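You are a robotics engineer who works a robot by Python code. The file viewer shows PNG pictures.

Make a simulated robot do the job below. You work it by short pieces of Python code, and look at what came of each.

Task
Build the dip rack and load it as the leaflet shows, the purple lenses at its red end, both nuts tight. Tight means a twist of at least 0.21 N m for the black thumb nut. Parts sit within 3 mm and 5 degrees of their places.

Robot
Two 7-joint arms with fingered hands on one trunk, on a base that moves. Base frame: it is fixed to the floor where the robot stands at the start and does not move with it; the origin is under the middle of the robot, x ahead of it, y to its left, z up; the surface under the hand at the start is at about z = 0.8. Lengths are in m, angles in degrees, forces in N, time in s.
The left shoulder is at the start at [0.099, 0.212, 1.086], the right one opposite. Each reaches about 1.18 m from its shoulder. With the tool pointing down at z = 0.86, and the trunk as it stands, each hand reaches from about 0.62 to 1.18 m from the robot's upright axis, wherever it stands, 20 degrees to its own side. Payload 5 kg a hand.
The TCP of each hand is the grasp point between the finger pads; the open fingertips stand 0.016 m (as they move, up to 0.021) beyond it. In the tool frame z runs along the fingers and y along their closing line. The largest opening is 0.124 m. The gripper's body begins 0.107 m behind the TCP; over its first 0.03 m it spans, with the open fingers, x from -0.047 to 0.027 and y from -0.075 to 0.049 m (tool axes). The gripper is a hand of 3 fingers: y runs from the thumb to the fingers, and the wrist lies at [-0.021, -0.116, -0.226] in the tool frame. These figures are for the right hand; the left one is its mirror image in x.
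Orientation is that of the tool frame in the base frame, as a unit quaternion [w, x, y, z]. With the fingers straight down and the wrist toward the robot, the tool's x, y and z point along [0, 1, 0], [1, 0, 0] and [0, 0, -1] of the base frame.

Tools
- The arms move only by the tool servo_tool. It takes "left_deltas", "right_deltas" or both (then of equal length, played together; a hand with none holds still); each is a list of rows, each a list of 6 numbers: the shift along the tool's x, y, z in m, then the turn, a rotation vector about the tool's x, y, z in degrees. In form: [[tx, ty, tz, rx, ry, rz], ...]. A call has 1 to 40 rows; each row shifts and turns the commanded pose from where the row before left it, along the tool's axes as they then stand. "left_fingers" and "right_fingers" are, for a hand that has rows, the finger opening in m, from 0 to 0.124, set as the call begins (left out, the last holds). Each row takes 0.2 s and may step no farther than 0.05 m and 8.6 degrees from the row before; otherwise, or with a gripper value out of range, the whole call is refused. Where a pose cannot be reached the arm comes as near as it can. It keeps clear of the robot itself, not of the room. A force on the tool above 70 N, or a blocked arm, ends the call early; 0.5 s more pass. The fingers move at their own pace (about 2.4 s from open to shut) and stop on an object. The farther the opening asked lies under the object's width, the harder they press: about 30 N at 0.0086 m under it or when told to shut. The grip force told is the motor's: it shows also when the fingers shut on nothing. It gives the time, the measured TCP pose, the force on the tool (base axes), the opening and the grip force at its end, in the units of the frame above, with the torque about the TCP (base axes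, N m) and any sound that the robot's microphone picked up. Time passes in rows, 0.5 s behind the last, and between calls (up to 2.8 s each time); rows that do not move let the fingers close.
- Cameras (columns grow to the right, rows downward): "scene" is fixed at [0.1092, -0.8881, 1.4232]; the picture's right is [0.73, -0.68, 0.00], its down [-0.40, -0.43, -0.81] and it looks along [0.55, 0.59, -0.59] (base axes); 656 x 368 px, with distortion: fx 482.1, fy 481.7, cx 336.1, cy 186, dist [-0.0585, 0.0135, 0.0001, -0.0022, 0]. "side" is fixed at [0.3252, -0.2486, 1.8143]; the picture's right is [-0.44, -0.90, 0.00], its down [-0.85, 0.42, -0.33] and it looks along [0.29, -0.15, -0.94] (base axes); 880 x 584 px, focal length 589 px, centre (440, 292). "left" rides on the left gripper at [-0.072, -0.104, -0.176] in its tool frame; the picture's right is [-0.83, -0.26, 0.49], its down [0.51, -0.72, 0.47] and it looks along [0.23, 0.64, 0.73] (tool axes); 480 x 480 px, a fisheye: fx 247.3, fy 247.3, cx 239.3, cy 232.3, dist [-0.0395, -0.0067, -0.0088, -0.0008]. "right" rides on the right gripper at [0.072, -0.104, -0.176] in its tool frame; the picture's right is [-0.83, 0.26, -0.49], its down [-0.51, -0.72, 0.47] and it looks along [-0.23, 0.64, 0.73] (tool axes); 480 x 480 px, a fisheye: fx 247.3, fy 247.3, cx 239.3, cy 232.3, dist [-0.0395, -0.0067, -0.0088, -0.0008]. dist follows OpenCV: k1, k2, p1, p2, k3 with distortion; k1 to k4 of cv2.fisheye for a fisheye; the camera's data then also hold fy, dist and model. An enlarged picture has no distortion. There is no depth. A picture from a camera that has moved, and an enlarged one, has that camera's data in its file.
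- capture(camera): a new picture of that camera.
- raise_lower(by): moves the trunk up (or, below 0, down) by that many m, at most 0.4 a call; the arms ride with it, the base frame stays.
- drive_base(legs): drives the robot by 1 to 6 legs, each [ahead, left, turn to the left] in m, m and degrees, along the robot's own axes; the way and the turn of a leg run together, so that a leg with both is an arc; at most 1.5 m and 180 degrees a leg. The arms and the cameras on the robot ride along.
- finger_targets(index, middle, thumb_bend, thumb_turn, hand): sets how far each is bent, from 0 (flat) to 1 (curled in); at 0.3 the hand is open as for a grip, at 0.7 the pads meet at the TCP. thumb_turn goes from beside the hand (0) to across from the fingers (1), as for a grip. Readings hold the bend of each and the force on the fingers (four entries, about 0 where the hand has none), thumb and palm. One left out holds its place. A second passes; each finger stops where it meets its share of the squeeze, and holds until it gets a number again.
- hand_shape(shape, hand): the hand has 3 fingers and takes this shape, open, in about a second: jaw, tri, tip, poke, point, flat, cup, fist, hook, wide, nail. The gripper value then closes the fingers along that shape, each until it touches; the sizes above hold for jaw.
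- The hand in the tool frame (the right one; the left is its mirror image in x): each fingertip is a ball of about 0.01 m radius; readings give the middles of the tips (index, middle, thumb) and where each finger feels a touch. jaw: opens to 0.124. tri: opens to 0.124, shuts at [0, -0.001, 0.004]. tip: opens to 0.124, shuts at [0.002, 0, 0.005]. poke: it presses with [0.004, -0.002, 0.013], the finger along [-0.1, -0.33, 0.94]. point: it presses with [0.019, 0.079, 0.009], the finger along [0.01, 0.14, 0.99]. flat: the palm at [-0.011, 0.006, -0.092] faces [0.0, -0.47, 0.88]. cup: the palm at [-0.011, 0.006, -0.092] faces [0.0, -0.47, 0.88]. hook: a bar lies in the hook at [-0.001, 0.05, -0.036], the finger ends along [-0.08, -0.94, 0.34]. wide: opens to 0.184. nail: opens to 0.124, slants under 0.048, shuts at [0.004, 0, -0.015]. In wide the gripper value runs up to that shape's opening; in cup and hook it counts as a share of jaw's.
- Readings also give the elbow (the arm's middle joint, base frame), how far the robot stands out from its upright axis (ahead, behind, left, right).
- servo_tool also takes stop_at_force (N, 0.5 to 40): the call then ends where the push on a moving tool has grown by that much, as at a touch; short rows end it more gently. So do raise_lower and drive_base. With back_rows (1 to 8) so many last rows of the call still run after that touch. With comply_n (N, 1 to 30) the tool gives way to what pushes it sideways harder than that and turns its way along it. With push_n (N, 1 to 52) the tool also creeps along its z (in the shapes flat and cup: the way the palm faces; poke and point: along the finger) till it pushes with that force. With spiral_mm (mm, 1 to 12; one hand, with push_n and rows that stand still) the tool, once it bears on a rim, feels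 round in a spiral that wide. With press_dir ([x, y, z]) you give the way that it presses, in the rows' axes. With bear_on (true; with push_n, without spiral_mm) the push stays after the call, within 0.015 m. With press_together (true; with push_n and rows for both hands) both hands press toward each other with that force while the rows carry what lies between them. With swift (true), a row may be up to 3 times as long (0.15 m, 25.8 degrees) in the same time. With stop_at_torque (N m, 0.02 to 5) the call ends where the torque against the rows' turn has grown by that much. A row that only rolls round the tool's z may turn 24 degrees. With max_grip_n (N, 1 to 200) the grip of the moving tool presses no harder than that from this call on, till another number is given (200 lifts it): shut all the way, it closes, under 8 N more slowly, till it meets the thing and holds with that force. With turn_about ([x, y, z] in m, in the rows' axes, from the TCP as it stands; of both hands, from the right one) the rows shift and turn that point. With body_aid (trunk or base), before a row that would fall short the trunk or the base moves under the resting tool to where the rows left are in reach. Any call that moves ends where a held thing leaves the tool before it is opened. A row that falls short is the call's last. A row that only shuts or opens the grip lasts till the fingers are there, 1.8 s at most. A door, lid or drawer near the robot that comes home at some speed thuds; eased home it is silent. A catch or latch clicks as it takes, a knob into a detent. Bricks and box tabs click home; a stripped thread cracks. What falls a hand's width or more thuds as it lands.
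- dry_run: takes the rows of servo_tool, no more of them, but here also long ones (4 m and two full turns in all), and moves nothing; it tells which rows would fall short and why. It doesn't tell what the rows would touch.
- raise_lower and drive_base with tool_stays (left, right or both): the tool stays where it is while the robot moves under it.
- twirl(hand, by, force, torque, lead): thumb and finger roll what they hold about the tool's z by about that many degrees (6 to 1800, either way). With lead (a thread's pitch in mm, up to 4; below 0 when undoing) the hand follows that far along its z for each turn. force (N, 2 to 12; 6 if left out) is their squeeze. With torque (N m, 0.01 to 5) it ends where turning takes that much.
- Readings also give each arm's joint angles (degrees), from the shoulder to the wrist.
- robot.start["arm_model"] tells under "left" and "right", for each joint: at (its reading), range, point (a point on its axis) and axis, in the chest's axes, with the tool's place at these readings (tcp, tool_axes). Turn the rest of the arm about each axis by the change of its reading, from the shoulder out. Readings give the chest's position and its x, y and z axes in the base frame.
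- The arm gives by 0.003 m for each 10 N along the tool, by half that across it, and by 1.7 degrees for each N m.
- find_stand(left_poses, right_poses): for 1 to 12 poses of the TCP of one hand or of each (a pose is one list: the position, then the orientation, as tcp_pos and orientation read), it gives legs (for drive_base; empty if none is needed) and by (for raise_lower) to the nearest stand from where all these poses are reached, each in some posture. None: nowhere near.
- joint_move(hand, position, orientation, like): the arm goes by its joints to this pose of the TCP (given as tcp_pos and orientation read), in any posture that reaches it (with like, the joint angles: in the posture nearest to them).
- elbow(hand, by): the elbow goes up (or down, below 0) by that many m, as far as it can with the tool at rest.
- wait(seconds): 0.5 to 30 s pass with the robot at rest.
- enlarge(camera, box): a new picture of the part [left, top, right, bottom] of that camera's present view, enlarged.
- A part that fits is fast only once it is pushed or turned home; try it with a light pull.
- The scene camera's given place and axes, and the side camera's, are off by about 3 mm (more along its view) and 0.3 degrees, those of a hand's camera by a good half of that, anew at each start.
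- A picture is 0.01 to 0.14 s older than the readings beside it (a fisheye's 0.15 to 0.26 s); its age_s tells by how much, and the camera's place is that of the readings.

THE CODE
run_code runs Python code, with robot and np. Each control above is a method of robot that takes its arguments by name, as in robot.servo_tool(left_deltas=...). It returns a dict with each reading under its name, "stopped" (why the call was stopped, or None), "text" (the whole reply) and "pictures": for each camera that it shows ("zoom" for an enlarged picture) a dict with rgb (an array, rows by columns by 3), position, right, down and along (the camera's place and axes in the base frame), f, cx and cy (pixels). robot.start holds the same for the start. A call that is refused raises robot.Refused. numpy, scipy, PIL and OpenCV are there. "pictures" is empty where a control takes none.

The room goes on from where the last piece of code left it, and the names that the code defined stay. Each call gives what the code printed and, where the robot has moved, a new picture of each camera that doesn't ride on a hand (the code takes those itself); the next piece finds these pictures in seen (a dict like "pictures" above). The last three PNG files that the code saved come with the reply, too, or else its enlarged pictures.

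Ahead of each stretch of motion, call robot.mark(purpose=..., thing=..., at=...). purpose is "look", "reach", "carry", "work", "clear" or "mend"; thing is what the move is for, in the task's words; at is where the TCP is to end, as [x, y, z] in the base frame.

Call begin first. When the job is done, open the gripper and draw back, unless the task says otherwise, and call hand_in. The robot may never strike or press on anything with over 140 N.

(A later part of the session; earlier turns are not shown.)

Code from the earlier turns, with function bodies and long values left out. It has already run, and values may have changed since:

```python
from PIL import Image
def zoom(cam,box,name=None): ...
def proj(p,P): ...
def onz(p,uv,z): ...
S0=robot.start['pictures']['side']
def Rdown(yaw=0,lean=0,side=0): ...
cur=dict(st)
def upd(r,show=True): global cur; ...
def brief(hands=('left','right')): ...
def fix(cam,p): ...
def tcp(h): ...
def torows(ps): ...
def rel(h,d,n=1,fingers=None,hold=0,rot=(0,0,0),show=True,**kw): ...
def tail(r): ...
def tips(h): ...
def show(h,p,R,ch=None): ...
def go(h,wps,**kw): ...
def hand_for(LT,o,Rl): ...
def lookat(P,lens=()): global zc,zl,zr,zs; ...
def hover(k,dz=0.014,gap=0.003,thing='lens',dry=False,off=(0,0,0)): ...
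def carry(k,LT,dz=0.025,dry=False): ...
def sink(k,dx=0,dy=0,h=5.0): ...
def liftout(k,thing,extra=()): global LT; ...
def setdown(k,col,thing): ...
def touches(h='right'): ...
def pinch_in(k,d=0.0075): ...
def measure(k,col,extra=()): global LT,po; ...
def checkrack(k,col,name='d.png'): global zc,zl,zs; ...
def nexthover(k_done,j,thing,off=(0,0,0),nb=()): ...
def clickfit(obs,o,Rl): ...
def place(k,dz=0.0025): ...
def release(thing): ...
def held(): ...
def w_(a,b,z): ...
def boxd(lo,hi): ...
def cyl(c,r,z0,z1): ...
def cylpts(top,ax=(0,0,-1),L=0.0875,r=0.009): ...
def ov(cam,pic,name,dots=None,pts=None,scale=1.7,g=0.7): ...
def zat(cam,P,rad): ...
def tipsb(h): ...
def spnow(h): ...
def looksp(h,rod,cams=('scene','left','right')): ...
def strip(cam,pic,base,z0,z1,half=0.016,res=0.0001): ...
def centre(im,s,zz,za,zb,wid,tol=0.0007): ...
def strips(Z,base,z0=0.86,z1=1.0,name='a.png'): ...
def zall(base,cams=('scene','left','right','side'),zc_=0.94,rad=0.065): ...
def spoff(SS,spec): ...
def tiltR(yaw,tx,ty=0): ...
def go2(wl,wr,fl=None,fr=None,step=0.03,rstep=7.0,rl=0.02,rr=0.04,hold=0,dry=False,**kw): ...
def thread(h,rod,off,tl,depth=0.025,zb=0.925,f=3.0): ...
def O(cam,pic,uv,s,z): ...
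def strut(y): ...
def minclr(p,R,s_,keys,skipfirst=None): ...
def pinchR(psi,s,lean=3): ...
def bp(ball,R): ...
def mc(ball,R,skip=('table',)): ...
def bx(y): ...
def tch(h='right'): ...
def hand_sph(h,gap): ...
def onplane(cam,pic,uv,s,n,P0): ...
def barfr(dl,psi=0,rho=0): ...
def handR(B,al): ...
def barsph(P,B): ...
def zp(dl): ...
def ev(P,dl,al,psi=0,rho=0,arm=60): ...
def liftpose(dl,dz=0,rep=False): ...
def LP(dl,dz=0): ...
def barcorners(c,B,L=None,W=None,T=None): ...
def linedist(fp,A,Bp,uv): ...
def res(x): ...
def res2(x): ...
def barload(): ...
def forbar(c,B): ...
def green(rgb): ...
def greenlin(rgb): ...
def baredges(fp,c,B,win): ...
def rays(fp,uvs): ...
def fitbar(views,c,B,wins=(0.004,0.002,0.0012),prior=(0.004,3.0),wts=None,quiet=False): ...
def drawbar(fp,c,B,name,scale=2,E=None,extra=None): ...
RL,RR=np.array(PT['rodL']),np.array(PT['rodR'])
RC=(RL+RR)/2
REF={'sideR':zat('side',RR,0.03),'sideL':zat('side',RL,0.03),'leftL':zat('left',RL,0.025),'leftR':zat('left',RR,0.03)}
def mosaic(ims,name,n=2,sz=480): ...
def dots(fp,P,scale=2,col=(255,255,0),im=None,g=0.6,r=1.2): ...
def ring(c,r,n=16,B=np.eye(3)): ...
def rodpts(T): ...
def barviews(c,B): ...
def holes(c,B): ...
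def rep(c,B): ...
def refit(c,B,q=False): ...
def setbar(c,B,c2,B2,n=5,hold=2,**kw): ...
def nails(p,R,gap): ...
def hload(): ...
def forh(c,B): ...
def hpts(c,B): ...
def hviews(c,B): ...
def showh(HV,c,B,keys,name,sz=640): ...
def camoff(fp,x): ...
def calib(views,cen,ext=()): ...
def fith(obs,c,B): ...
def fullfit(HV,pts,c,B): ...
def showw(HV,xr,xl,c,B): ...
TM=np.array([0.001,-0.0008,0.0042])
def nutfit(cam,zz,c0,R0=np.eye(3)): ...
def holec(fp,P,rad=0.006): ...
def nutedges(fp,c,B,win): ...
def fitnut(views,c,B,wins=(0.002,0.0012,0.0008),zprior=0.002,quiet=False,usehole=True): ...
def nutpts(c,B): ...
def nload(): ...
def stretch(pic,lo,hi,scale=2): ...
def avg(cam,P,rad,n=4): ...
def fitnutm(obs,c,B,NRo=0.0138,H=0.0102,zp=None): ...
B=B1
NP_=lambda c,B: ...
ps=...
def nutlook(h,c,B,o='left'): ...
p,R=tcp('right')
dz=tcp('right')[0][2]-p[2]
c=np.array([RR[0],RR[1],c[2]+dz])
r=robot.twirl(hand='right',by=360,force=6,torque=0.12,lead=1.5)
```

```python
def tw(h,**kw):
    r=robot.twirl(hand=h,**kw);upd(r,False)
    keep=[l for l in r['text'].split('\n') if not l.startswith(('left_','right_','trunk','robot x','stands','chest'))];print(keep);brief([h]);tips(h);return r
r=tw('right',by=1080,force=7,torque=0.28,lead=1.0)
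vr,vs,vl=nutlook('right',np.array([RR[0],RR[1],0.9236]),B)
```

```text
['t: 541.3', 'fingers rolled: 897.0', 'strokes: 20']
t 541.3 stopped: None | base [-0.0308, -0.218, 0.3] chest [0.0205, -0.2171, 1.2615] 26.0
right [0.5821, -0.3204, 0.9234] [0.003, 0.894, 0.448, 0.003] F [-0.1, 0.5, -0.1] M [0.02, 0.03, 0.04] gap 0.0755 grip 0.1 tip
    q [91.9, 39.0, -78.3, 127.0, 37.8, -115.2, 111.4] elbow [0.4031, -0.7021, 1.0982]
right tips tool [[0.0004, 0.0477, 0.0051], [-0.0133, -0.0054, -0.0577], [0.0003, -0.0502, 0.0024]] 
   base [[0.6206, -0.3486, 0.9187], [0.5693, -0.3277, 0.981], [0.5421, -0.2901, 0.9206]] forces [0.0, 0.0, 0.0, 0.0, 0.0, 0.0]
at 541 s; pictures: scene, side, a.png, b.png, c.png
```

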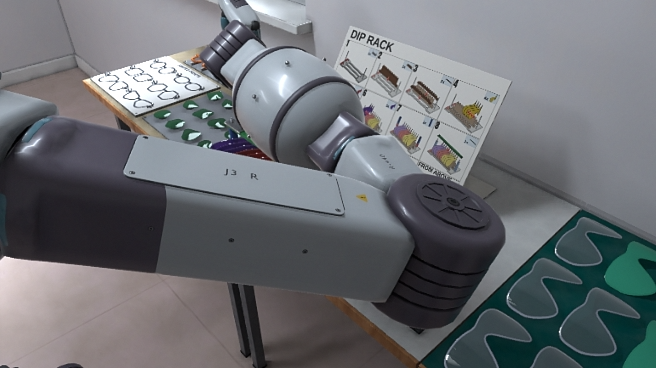

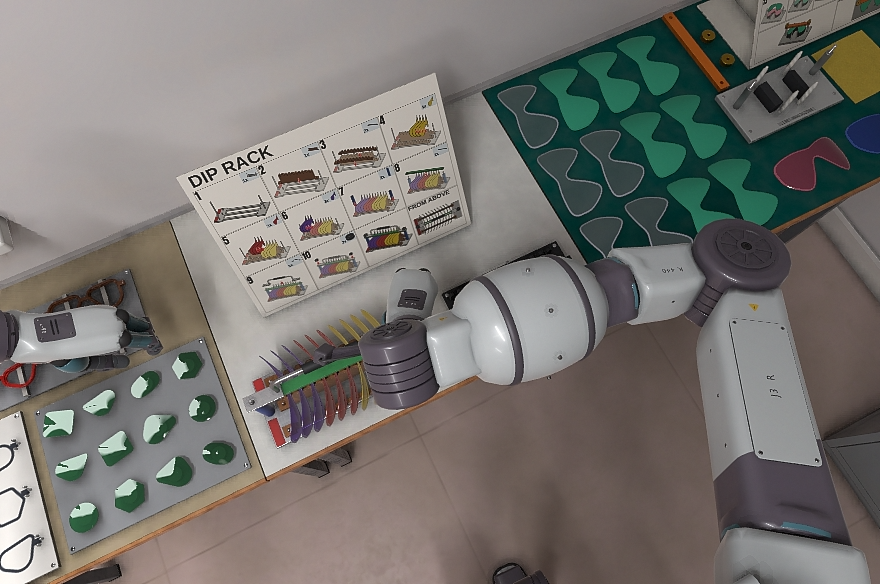

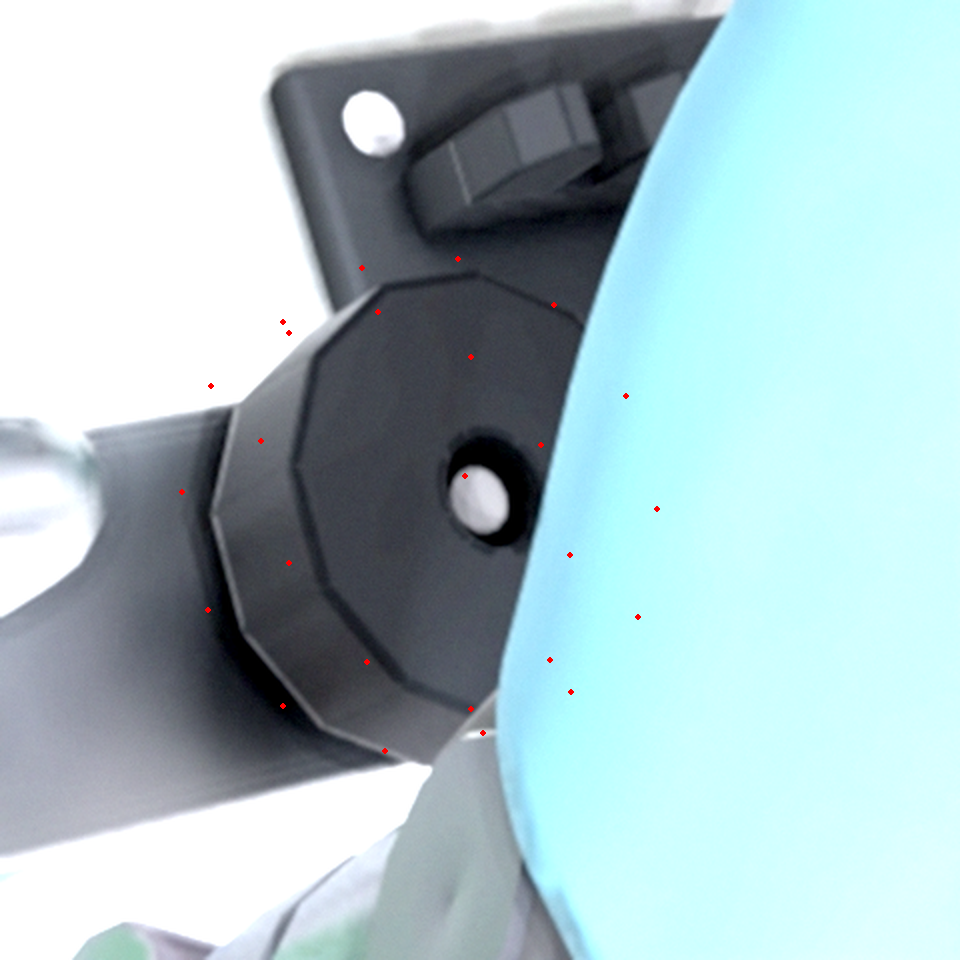

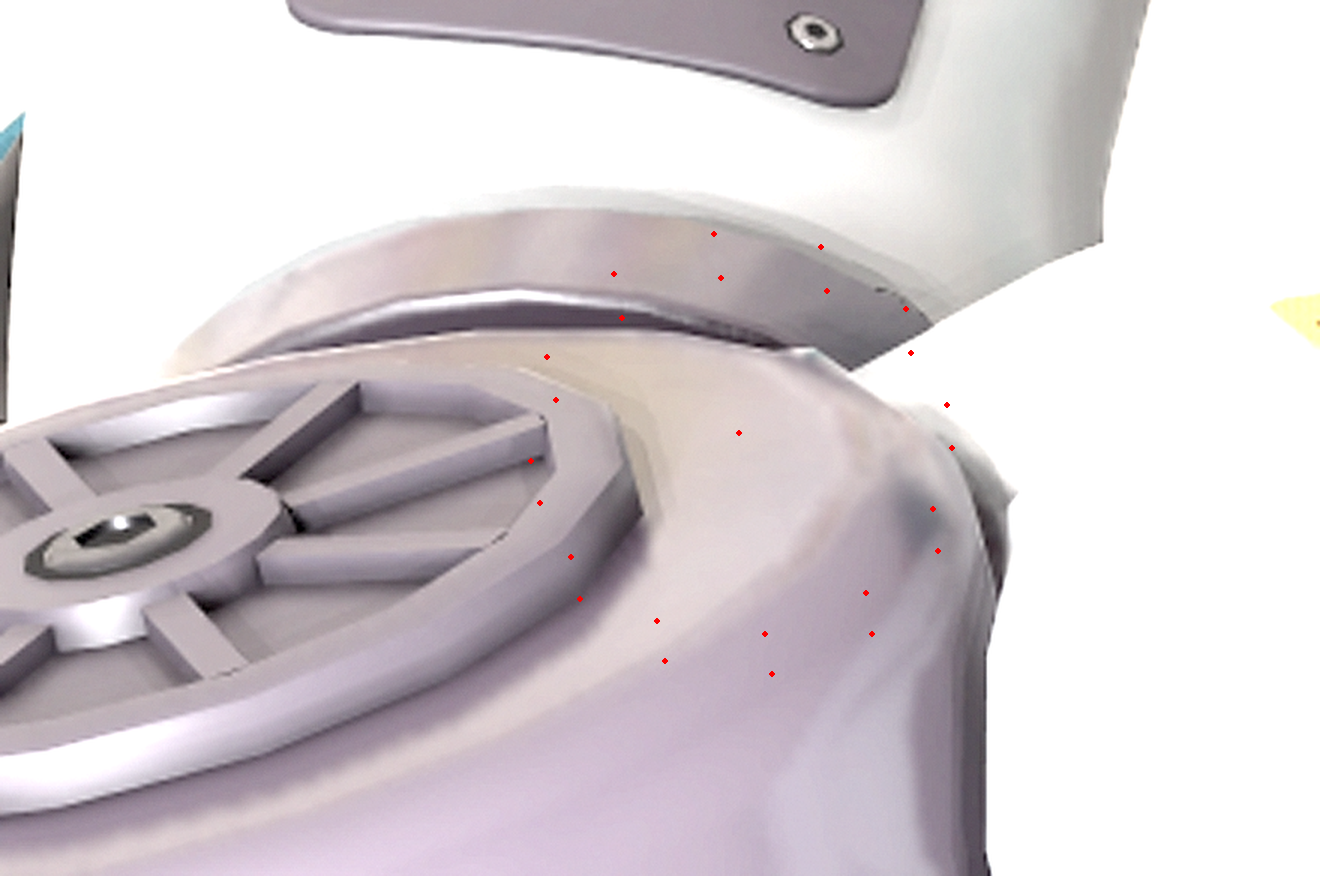

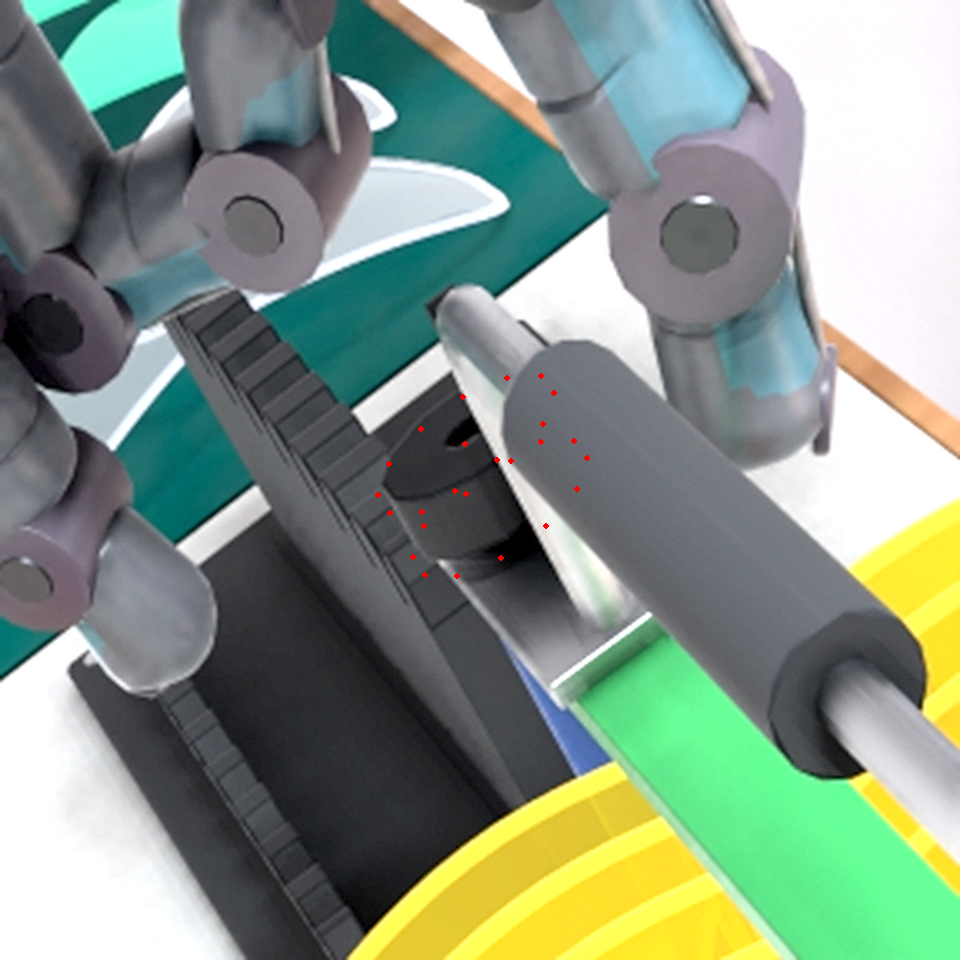

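```python
import inspect
print(repr(cur['stopped']))
try: print(r['text'][-400:])
except Exception as e: print(e)
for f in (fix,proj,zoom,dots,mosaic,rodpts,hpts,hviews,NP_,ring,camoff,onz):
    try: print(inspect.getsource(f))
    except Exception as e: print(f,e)
print(type(REF), REF.keys() if hasattr(REF,'keys') else len(REF))
s=robot.capture(camera='side')['pictures']['side'];Image.fromarray(s['rgb']).save('a.png')
z1=avg('side',RC,0.19,3);stretch(z1,0,220,2).save('b.png')
z2=avg('scene',RR,0.06,3);stretch(z2,0,200,2).save('c.png')
```

```text
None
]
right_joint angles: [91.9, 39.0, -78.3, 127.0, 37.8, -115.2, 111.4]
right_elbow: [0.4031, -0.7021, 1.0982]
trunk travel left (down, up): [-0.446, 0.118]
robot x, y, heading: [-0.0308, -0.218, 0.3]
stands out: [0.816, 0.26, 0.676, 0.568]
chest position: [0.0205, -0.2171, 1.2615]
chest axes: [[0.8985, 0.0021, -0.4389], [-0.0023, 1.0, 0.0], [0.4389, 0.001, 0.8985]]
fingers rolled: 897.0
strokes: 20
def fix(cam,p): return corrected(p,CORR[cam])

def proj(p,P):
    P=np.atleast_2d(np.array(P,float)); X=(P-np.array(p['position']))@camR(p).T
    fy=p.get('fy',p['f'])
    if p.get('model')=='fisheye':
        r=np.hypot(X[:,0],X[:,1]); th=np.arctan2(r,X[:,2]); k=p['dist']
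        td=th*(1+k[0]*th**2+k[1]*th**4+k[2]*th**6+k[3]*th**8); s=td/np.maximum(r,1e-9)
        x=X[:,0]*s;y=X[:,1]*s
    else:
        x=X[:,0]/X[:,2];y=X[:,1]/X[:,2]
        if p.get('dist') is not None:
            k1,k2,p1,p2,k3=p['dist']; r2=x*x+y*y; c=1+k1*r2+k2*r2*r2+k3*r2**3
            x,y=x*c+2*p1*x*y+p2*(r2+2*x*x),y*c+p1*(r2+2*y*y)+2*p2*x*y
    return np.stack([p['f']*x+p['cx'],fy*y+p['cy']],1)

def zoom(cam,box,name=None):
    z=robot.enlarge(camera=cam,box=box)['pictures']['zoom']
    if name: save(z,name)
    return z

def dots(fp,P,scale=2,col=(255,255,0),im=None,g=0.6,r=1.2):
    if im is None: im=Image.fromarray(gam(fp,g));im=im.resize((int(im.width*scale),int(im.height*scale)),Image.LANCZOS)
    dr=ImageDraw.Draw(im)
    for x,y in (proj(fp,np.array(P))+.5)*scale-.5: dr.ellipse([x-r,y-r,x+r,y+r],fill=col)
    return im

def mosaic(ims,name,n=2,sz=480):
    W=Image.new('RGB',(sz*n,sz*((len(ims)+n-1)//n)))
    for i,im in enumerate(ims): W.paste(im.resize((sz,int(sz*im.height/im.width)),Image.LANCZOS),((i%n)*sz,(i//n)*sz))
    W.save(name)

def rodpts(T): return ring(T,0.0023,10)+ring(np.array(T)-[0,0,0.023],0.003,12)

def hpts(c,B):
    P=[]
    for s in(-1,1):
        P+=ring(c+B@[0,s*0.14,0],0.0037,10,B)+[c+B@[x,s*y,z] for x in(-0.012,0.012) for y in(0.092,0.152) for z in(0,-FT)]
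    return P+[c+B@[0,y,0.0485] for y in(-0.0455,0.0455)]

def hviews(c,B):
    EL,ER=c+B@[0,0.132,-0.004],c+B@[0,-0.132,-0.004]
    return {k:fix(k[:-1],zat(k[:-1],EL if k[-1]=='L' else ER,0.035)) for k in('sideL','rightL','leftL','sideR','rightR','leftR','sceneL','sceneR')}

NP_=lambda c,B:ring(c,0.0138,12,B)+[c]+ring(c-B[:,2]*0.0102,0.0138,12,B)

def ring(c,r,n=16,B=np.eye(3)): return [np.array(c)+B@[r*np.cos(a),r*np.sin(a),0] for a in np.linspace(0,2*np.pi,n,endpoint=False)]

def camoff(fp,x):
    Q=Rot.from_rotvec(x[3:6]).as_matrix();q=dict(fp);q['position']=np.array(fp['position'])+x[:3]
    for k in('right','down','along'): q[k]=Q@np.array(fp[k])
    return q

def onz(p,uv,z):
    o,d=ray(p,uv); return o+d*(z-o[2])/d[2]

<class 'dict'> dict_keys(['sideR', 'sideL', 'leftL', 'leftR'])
at 541 s; pictures: a.png, b.png, c.png
```

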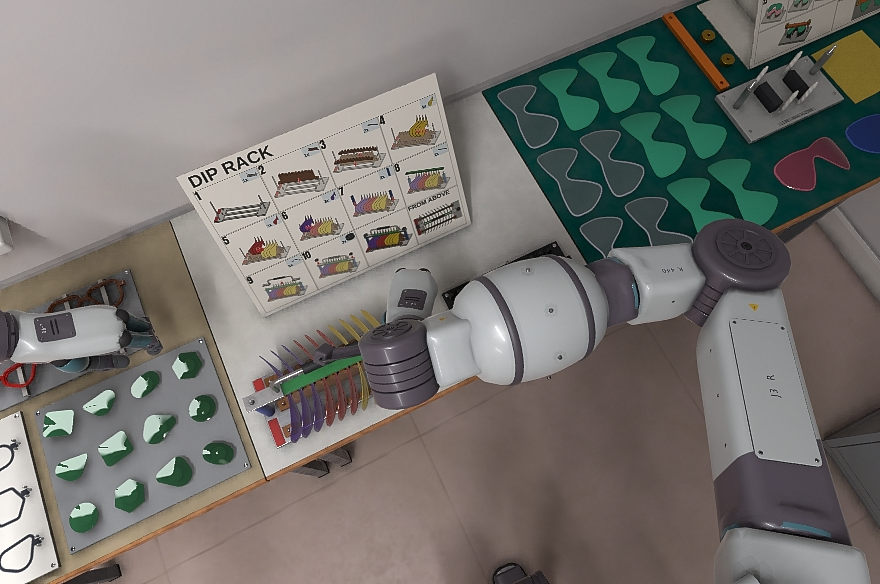

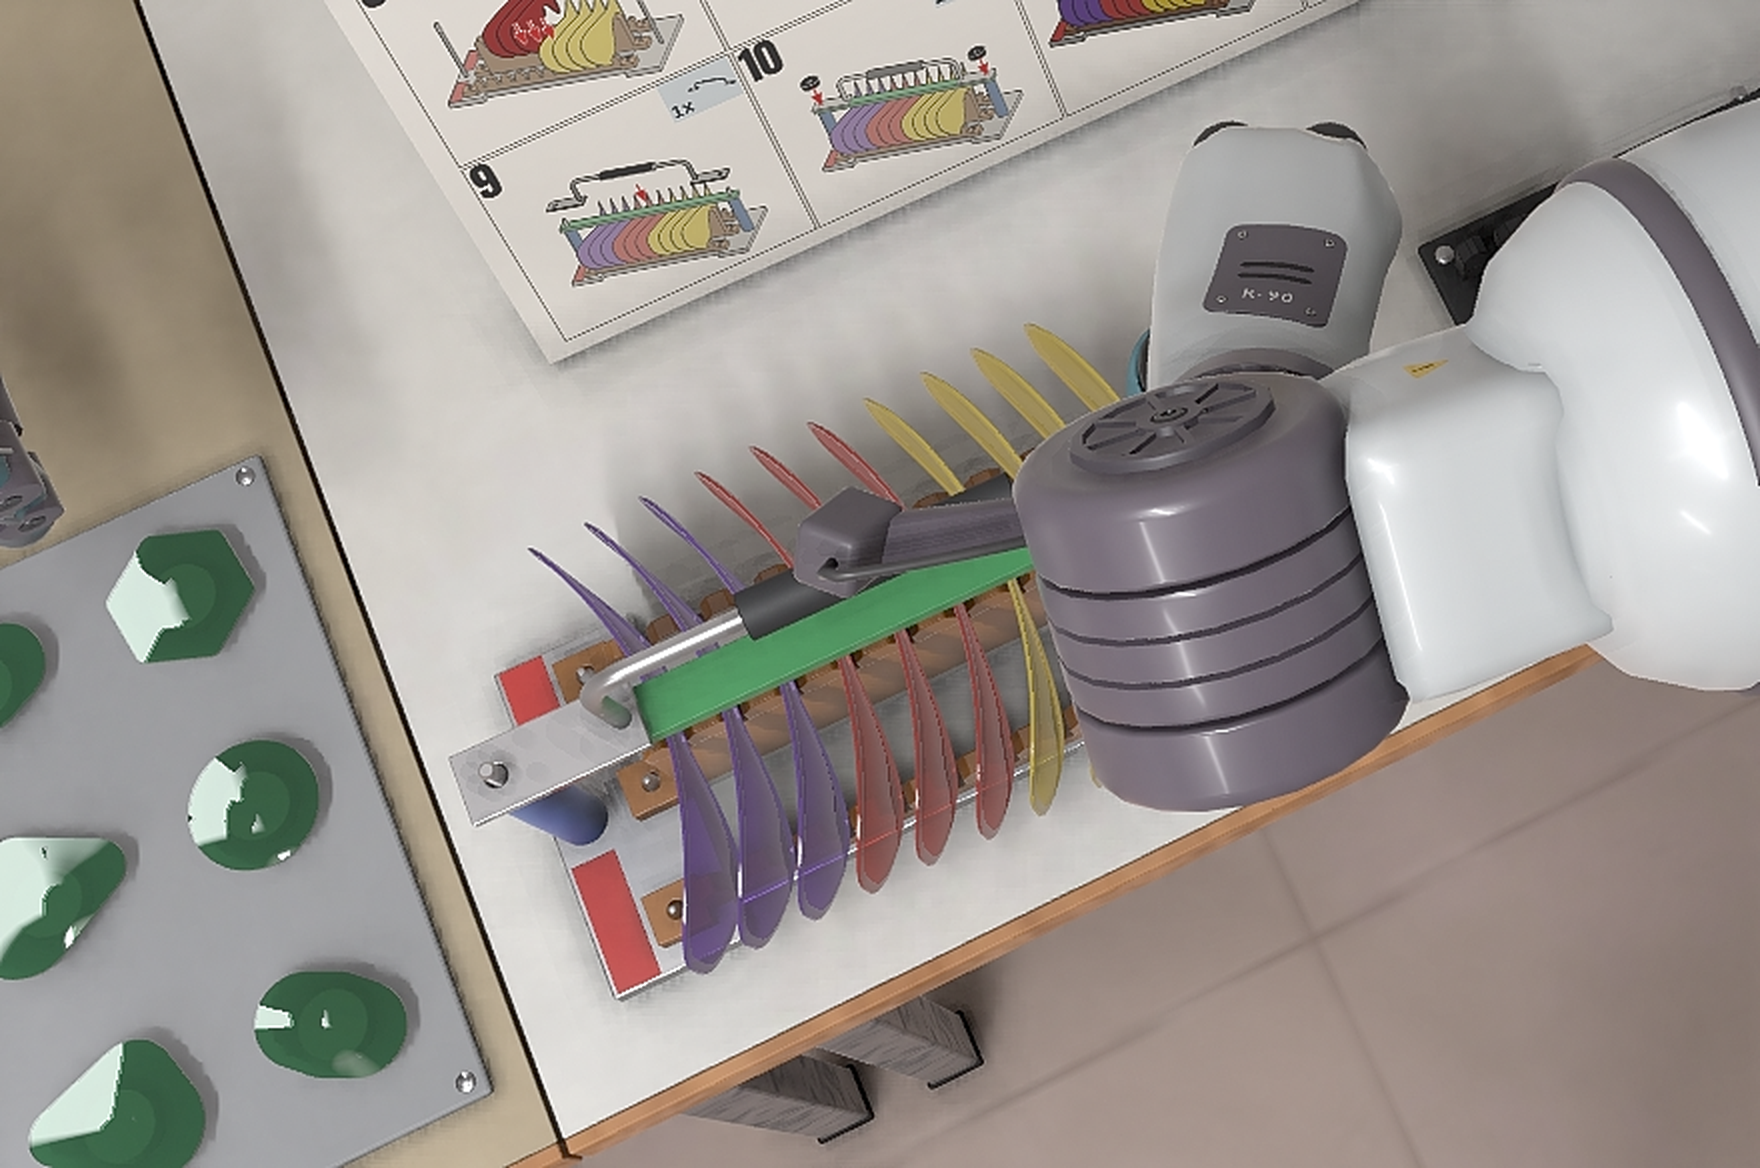

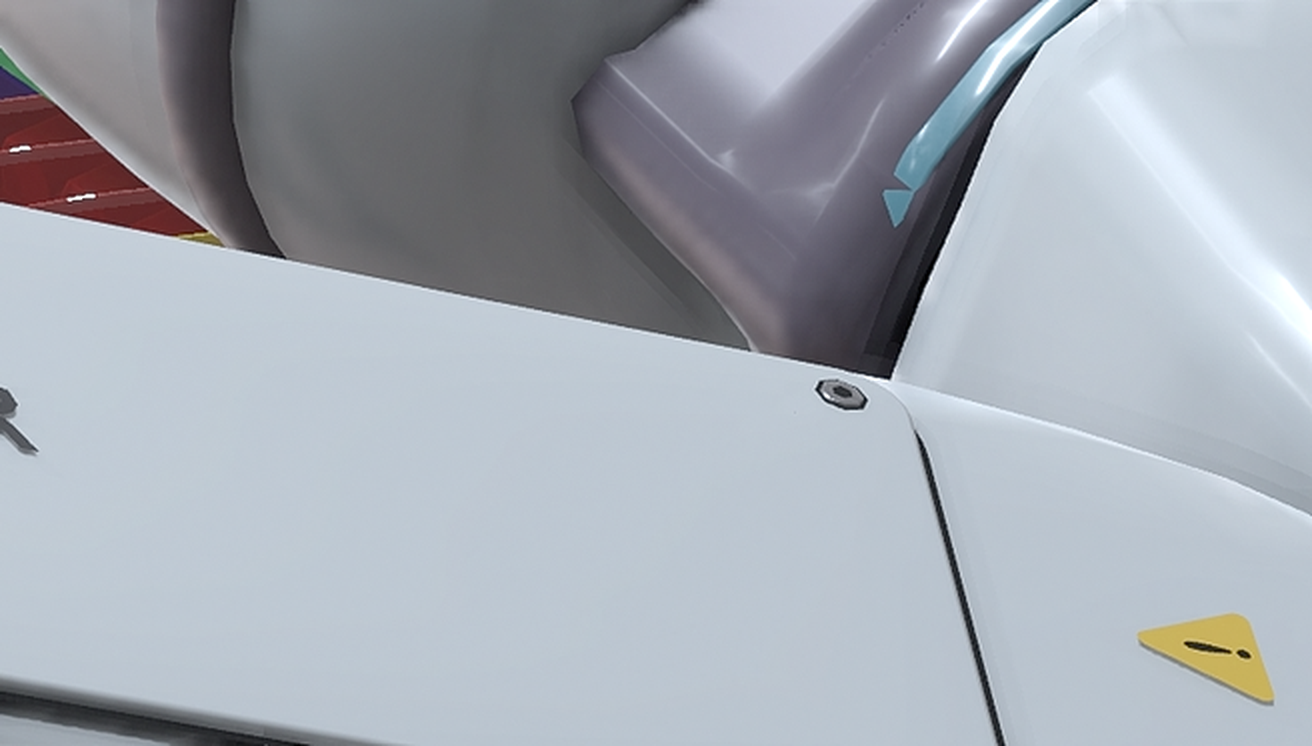

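```python
a=avg('side',RL-[0,0,0.005],0.03,3);fa=fix('side',a)
ims=[dots(fa,rodpts(RL),im=stretch(a,20,220,1),scale=1,col=(255,0,0),r=2)]
P=np.array([0.53,-0.04,0.806])
u,v=proj(S0,P)[0];box=[int(u-30),int(v-30),int(u+30),int(v+30)]
S1=robot.capture(camera='side')['pictures']['side']
ims+=[Image.fromarray(S0['rgb'][box[1]:box[3],box[0]:box[2]]),Image.fromarray(S1['rgb'][box[1]:box[3],box[0]:box[2]])]
d=np.abs(S0['rgb'].astype(int)-S1['rgb'].astype(int))[box[1]:box[3],box[0]:box[2]]*2
ims+=[Image.fromarray(d.clip(0,255).astype(np.uint8))]
mosaic(ims,'a.png',2,560)
cN=RR+[0,0,0.003]
zr=avg('right',cN,0.03,3);zl=avg('left',cN,0.03,3)
dots(fix('right',zr),NP_(cN,np.eye(3)),im=stretch(zr,5,130),col=(255,0,0),r=2.5).save('b.png')
dots(fix('left',zl),NP_(cN,np.eye(3)),im=stretch(zl,5,160),col=(255,0,0),r=2.5).save('c.png')
```

```text
at 541 s; pictures: a.png, b.png, c.png
```

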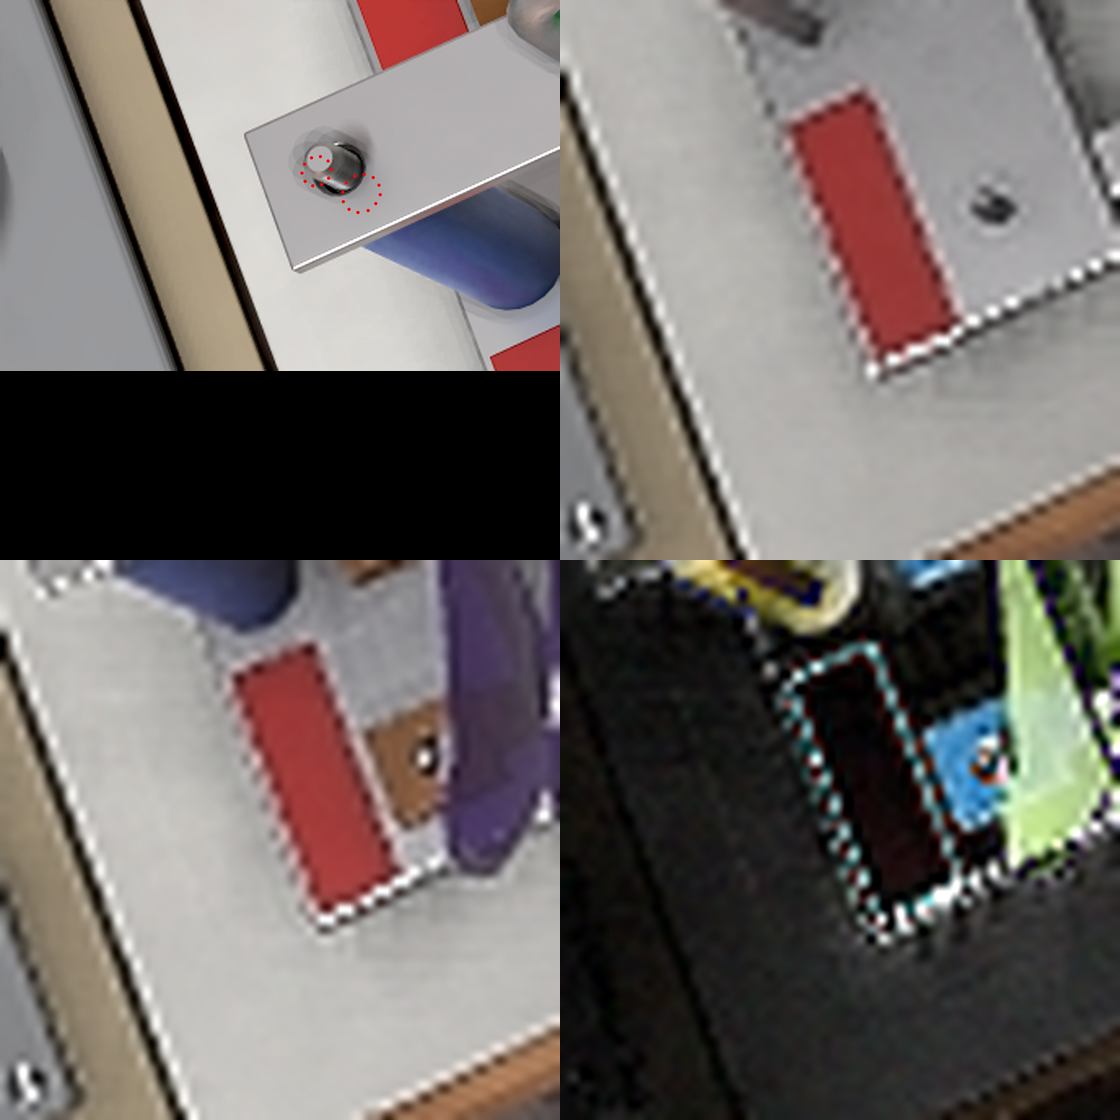

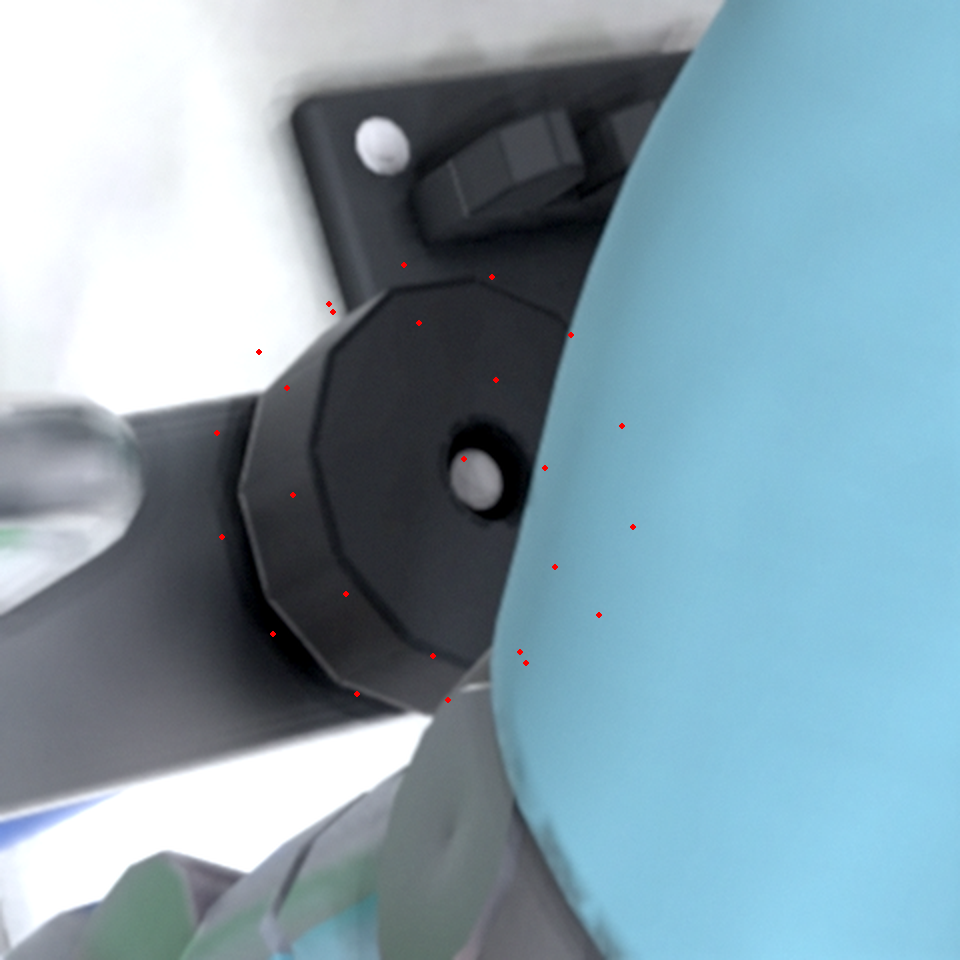

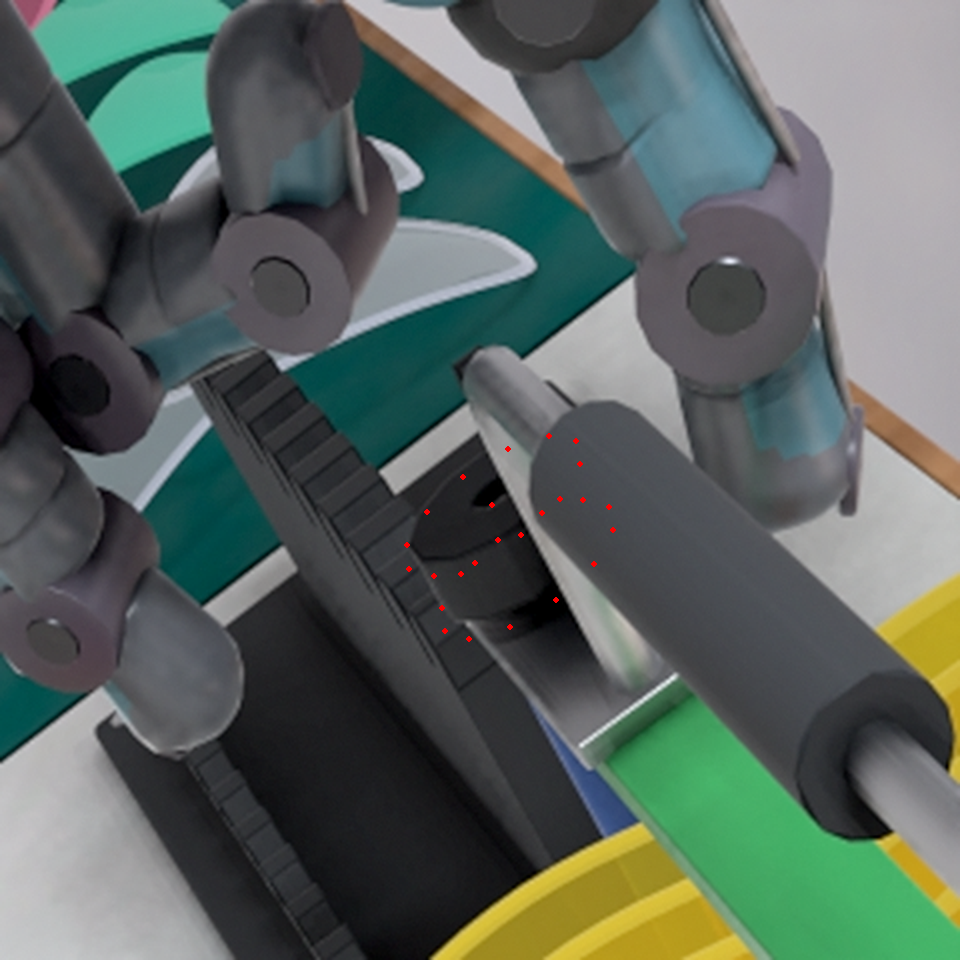

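```python
vr,vl=fix('right',zr),fix('left',zl)
h2=lambda p:((p[0]+.5)/2-.5,(p[1]+.5)/2-.5)
obs=[(vr,'t',h2(p),0.001) for p in[(393,292),(473,281),(331,355),(316,452),(335,550),(405,640)]]+[(vr,'b',h2(p),0.001) for p in[(241,495),(270,597),(342,681)]]+[(vr,'h',h2((489,470)),0.001)]
c1,B1=fitnutm(obs,cN,np.eye(3),zp=(0.9232,0.0005))
print('hole on z',onz(vr,h2((489,470)),0.9232),'tip',onz(vr,h2((476,479)),0.9206))
print('rod L now',onz(fa,(319*a['rgb'].shape[1]/560,158*a['rgb'].shape[1]/560),0.9205))
print(TM)
print([ (j['range']) for j in robot.start['arm_model']['right']['joints']] if 'joints' in robot.start['arm_model']['right'] else robot.start['arm_model']['right'])
```

```text
res [-0.1  0.   0.3 -0.  -0.1 -0.1 -0.5 -0.2  0.1  0.3  0.3 -0.1  0.1  0.  -0.   0.1 -0.2 -0.1 -0.   0.1  0.  -0.  -0.1 -0. ]
c [ 0.572  -0.3277  0.923 ] tilt [1.4 1.8] cam offs [ 0.  -0.1 -1.2]
hole on z [ 0.5719 -0.3268  0.9232] tip [ 0.5719 -0.3274  0.9206]
rod L now [ 0.575  -0.046   0.9205]
[ 0.001  -0.0008  0.0042]
{'at': [46.99, 146.68, -37.57, 113.41, -15.8, 26.52, 146.07], 'range': [[-66.0, 170.0], [-23.0, 147.0], [-147.0, 147.0], [2.0, 144.0], [-164.0, 164.0], [-115.0, 115.0], [-172.0, 172.0]], 'point': [[0.02, -0.128, 0.0], [0.02, -0.2117, 0.0], [-0.0677, -0.2906, 0.0818], [-0.2441, -0.4928, 0.2853], [-0.1169, -0.5535, 0.3226], [0.1725, -0.6283, 0.3513], [0.2252, -0.6283, 0.3354]], 'axis': [[0.0, -1.0, 0.0], [-0.6821, 0.0, -0.7313], [-0.611, -0.5494, 0.5699], [0.0975, 0.6623, 0.7429], [0.9637, -0.2493, 0.0958], [0.1615, 0.8296, 0.5345], [0.9573, 0.0, -0.2892]], 'slides': [False, False, False, False, False, False, False], 'tcp': [0.3991, -0.607, 0.2377], 'tool_axes': [[0.0001, 1.0, 0.0001], [0.8071, -0.0001, 0.5904], [0.5904, 0.0001, -0.8071]]}
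at 541 s; pictures: none, as the robot has not moved
```

```python
N1=np.array([0.5720,-0.3270,0.9187])
def onnut(N,yaw,h='right'):
    R=Rdown(yaw);t=TM*([1,1,1] if h=='right' else [-1,1,1]);return (N-R@t,R)
for y in(40,25,10,-5,-20): 
    print('yaw',y);show('right',*onnut(N1,y))
p,R=tcp('right');print(np.degrees(np.arctan2(R[1,1],R[0,1])))
go('right',[onnut(N1,-25),onnut(N1,25)],dry=True)
```

```text
yaw 40
right [ 0.573 -0.327  0.923]
   psi 0 [  43.   -0.   -1.  128.   24. -113.  -23.] m 2 elbow [ 0.22 -0.42  0.81]
   psi 15 [  45.   13.   -9.  128.   34. -106.  -10.] m 9 elbow [ 0.22 -0.53  0.82]
   psi 30 [ 48.  25. -17. 128.  42. -97.   1.] m 16 elbow [ 0.23 -0.62  0.86]
   psi 45 [ 53.  37. -28. 128.  48. -88.  11.] m 16 elbow [ 0.25 -0.7   0.92]
   psi 60 [ 64.  48. -42. 128.  52. -77.  20.] m 16 elbow [ 0.27 -0.77  1.  ]
   psi 75 [ 80.  56. -63. 128.  55. -66.  29.] m 16 elbow [ 0.29 -0.81  1.09]
   psi 90 [104.  59. -90. 128.  56. -54.  38.] m 16 elbow [ 0.31 -0.82  1.19]
   psi 105 [ 127.   55. -118.  128.   55.  -42.   48.] m 16 elbow [ 0.34 -0.8   1.29]
   psi 105 [-53. 125.  62. 128.  55. -42.  48.] m 13 elbow [ 0.34 -0.8   1.29]
   psi 120 [ 143.   47. -138.  128.   49.  -31.   62.] m 9 elbow [ 0.36 -0.76  1.39]
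   psi 120 [-37. 133.  42. 128.  49. -31.  62.] m 14 elbow [ 0.36 -0.76  1.39]
   psi 135 [-27. 143.  28. 128.  34. -22.  85.] m 4 elbow [ 0.37 -0.7   1.47]
yaw 25
right [ 0.573 -0.328  0.923]
   psi 0 [  42.   -1.   -4.  130.   13. -110.  -12.] m 5 elbow [ 0.2  -0.42  0.8 ]
   psi 15 [  43.   12.  -11.  130.   23. -106.    2.] m 9 elbow [ 0.21 -0.52  0.82]
   psi 30 [  47.   24.  -20.  130.   31. -100.   15.] m 14 elbow [ 0.23 -0.62  0.85]
   psi 45 [ 54.  36. -31. 130.  37. -92.  26.] m 14 elbow [ 0.25 -0.7   0.92]
   psi 60 [ 64.  47. -45. 130.  42. -83.  37.] m 14 elbow [ 0.27 -0.76  1.  ]
   psi 75 [ 81.  54. -65. 130.  45. -73.  48.] m 14 elbow [ 0.3  -0.8   1.09]
   psi 90 [104.  57. -92. 130.  47. -63.  58.] m 14 elbow [ 0.32 -0.81  1.19]
   psi 105 [ 127.   54. -117.  130.   46.  -53.   70.] m 14 elbow [ 0.35 -0.79  1.29]
   psi 105 [-53. 126.  63. 130.  46. -53.  70.] m 13 elbow [ 0.35 -0.79  1.29]
   psi 120 [ 143.   46. -137.  130.   42.  -43.   83.] m 10 elbow [ 0.37 -0.75  1.39]
   psi 120 [-37. 134.  43. 130.  42. -43.  83.] m 13 elbow [ 0.37 -0.75  1.39]
   psi 135 [-27. 145.  29. 130.  33. -34. 101.] m 2 elbow [ 0.38 -0.69  1.47]
yaw 10
right [ 0.573 -0.328  0.923]
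   psi 0 [  41.   -2.   -8.  132.    1. -110.   -1.] m 5 elbow [ 0.19 -0.41  0.8 ]
   psi 15 [  43.   11.  -15.  132.   11. -108.   14.] m 7 elbow [ 0.21 -0.51  0.81]
   psi 30 [  48.   23.  -23.  132.   20. -104.   28.] m 11 elbow [ 0.23 -0.61  0.85]
   psi 45 [ 55.  35. -34. 132.  28. -99.  41.] m 12 elbow [ 0.26 -0.69  0.91]
   psi 60 [ 66.  45. -49. 132.  34. -91.  53.] m 12 elbow [ 0.29 -0.75  1.  ]
   psi 75 [ 83.  52. -69. 132.  38. -83.  65.] m 12 elbow [ 0.32 -0.78  1.09]
   psi 90 [105.  54. -93. 132.  41. -74.  76.] m 12 elbow [ 0.34 -0.79  1.19]
   psi 105 [ 126.   50. -117.  132.   42.  -64.   87.] m 12 elbow [ 0.37 -0.78  1.29]
   psi 105 [-54. 130.  63. 132.  42. -64.  87.] m 12 elbow [ 0.37 -0.78  1.29]
   psi 120 [ 141.   43. -135.  132.   41.  -55.   99.] m 12 elbow [ 0.38 -0.73  1.39]
   psi 120 [-39. 137.  45. 132.  41. -55.  99.] m 10 elbow [ 0.38 -0.73  1.39]
yaw -5
right [ 0.573 -0.328  0.923]
   psi 0 [  40.   -3.  -12.  132.  -11. -111.   10.] m 4 elbow [ 0.19 -0.4   0.8 ]
   psi 15 [  44.   10.  -19.  132.   -0. -112.   25.] m 3 elbow [ 0.22 -0.5   0.81]
   psi 30 [  49.   22.  -28.  132.   10. -111.   40.] m 4 elbow [ 0.24 -0.59  0.85]
   psi 45 [  57.   33.  -38.  132.   20. -107.   55.] m 8 elbow [ 0.28 -0.67  0.91]
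   psi 60 [  69.   42.  -53.  132.   28. -101.   68.] m 12 elbow [ 0.31 -0.73  0.99]
   psi 75 [ 86.  48. -72. 132.  35. -94.  80.] m 12 elbow [ 0.34 -0.76  1.09]
   psi 90 [106.  50. -94. 132.  40. -85.  91.] m 12 elbow [ 0.37 -0.77  1.19]
   psi 105 [ 125.   47. -116.  132.   43.  -76.  102.] m 12 elbow [ 0.39 -0.75  1.29]
   psi 105 [-55. 133.  64. 132.  43. -76. 102.] m 11 elbow [ 0.39 -0.75  1.29]
   psi 120 [ 140.   39. -133.  132.   45.  -66.  113.] m 12 elbow [ 0.4  -0.71  1.39]
   psi 120 [-40. 141.  47. 132.  45. -66. 113.] m 6 elbow [ 0.4  -0.71  1.39]
   psi 135 [ 150.   29. -146.  132.   44.  -56.  124.] m 1 elbow [ 0.41 -0.64  1.47]
yaw -20
right [ 0.572 -0.328  0.923]
   psi 0 [  41.   -4.  -15.  131.  -23. -113.   21.] m 2 elbow [ 0.19 -0.38  0.8 ]
   psi 60 [  72.   39.  -57.  131.   25. -112.   82.] m 3 elbow [ 0.33 -0.71  1.  ]
   psi 75 [  88.   45.  -75.  131.   35. -105.   95.] m 10 elbow [ 0.37 -0.74  1.09]
   psi 90 [107.  46. -95. 131.  42. -96. 106.] m 13 elbow [ 0.39 -0.75  1.19]
   psi 105 [ 124.   42. -115.  131.   47.  -86.  116.] m 13 elbow [ 0.41 -0.73  1.29]
   psi 105 [-56. 138.  65. 131.  47. -86. 116.] m 9 elbow [ 0.41 -0.73  1.29]
   psi 120 [ 139.   35. -131.  131.   51.  -76.  125.] m 13 elbow [ 0.42 -0.68  1.39]
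   psi 120 [-41. 145.  49. 131.  51. -76. 125.] m 2 elbow [ 0.42 -0.68  1.39]
   psi 135 [ 149.   25. -143.  131.   53.  -64.  135.] m 4 elbow [ 0.43 -0.61  1.47]
-36.76801811439015
11 every row is in reach
right fingertips at the last pose, as now bent (base frame): [[0.617, -0.308, 0.919], [0.574, -0.342, 0.981], [0.528, -0.349, 0.921]]
at 541 s; pictures: scene, side
```

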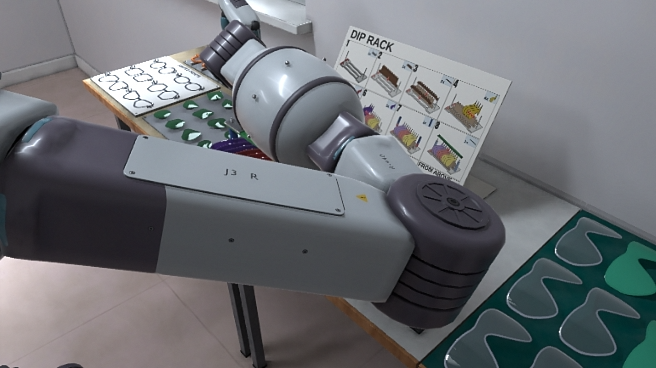

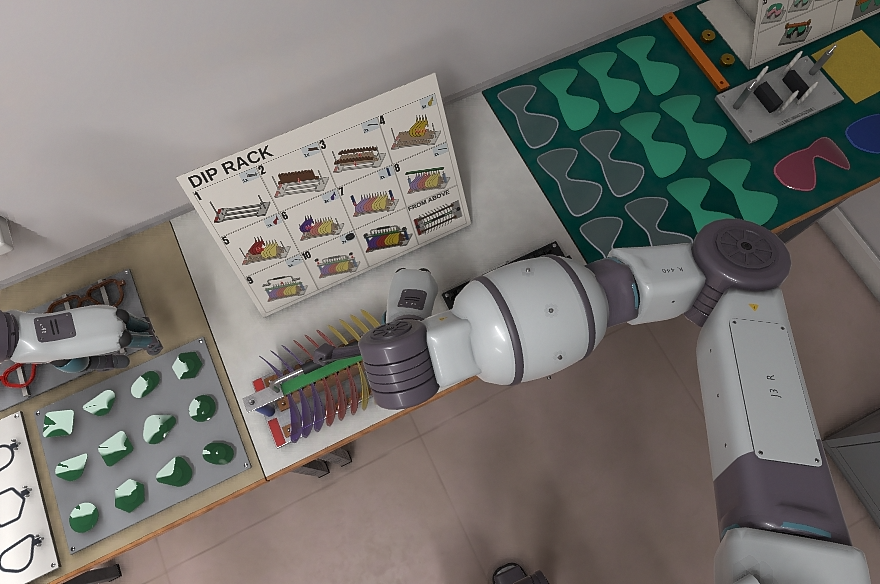

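```python
robot.mark(purpose='reach',thing='black thumb nut',at=[float(x) for x in onnut(N1,32)[0].round(4)])
r=go('right',[onnut(N1,-22),onnut(N1,32)],fingers=0.040,hold=2,round_=0.0,step=0.005)
tips('right');print(tipsb('right').round(4))
cN=N1+[0,0,0.0043]
vr,vs,vl=nutlook('right',cN,np.eye(3))
```

```text
t 544.2 stopped: None | base [-0.0308, -0.218, 0.3] chest [0.0207, -0.2161, 1.2598] 26.2
right [0.5733, -0.328, 0.9241] [-0.002, 0.484, 0.875, -0.002] F [0.6, 0.3, -0.9] M [0.0, -0.02, 0.01] gap 0.0412 grip 0.1 tip
    q [98.8, 57.9, -84.6, 129.3, 51.4, -60.9, 46.2] elbow [0.3131, -0.8132, 1.1696]
   >> ['left_mean force: [-0.27, 0.25, -0.19]', 'right_mean force: [0.06, 0.49, -0.4]']
right tips tool [[0.0021, 0.0287, 0.0048], [-0.0133, -0.0051, -0.0556], [-0.0001, -0.0307, 0.0027]] 
   base [[0.5965, -0.311, 0.9191], [0.5764, -0.3419, 0.9797], [0.5473, -0.3444, 0.9216]] forces [0.0, 0.0, 0.0, 0.0, 0.1, 0.1]
[[ 0.5965 -0.311   0.9191]
 [ 0.5764 -0.3419  0.9797]
 [ 0.5473 -0.3444  0.9216]]
at 544 s; pictures: scene, side, a.png, b.png, c.png
```

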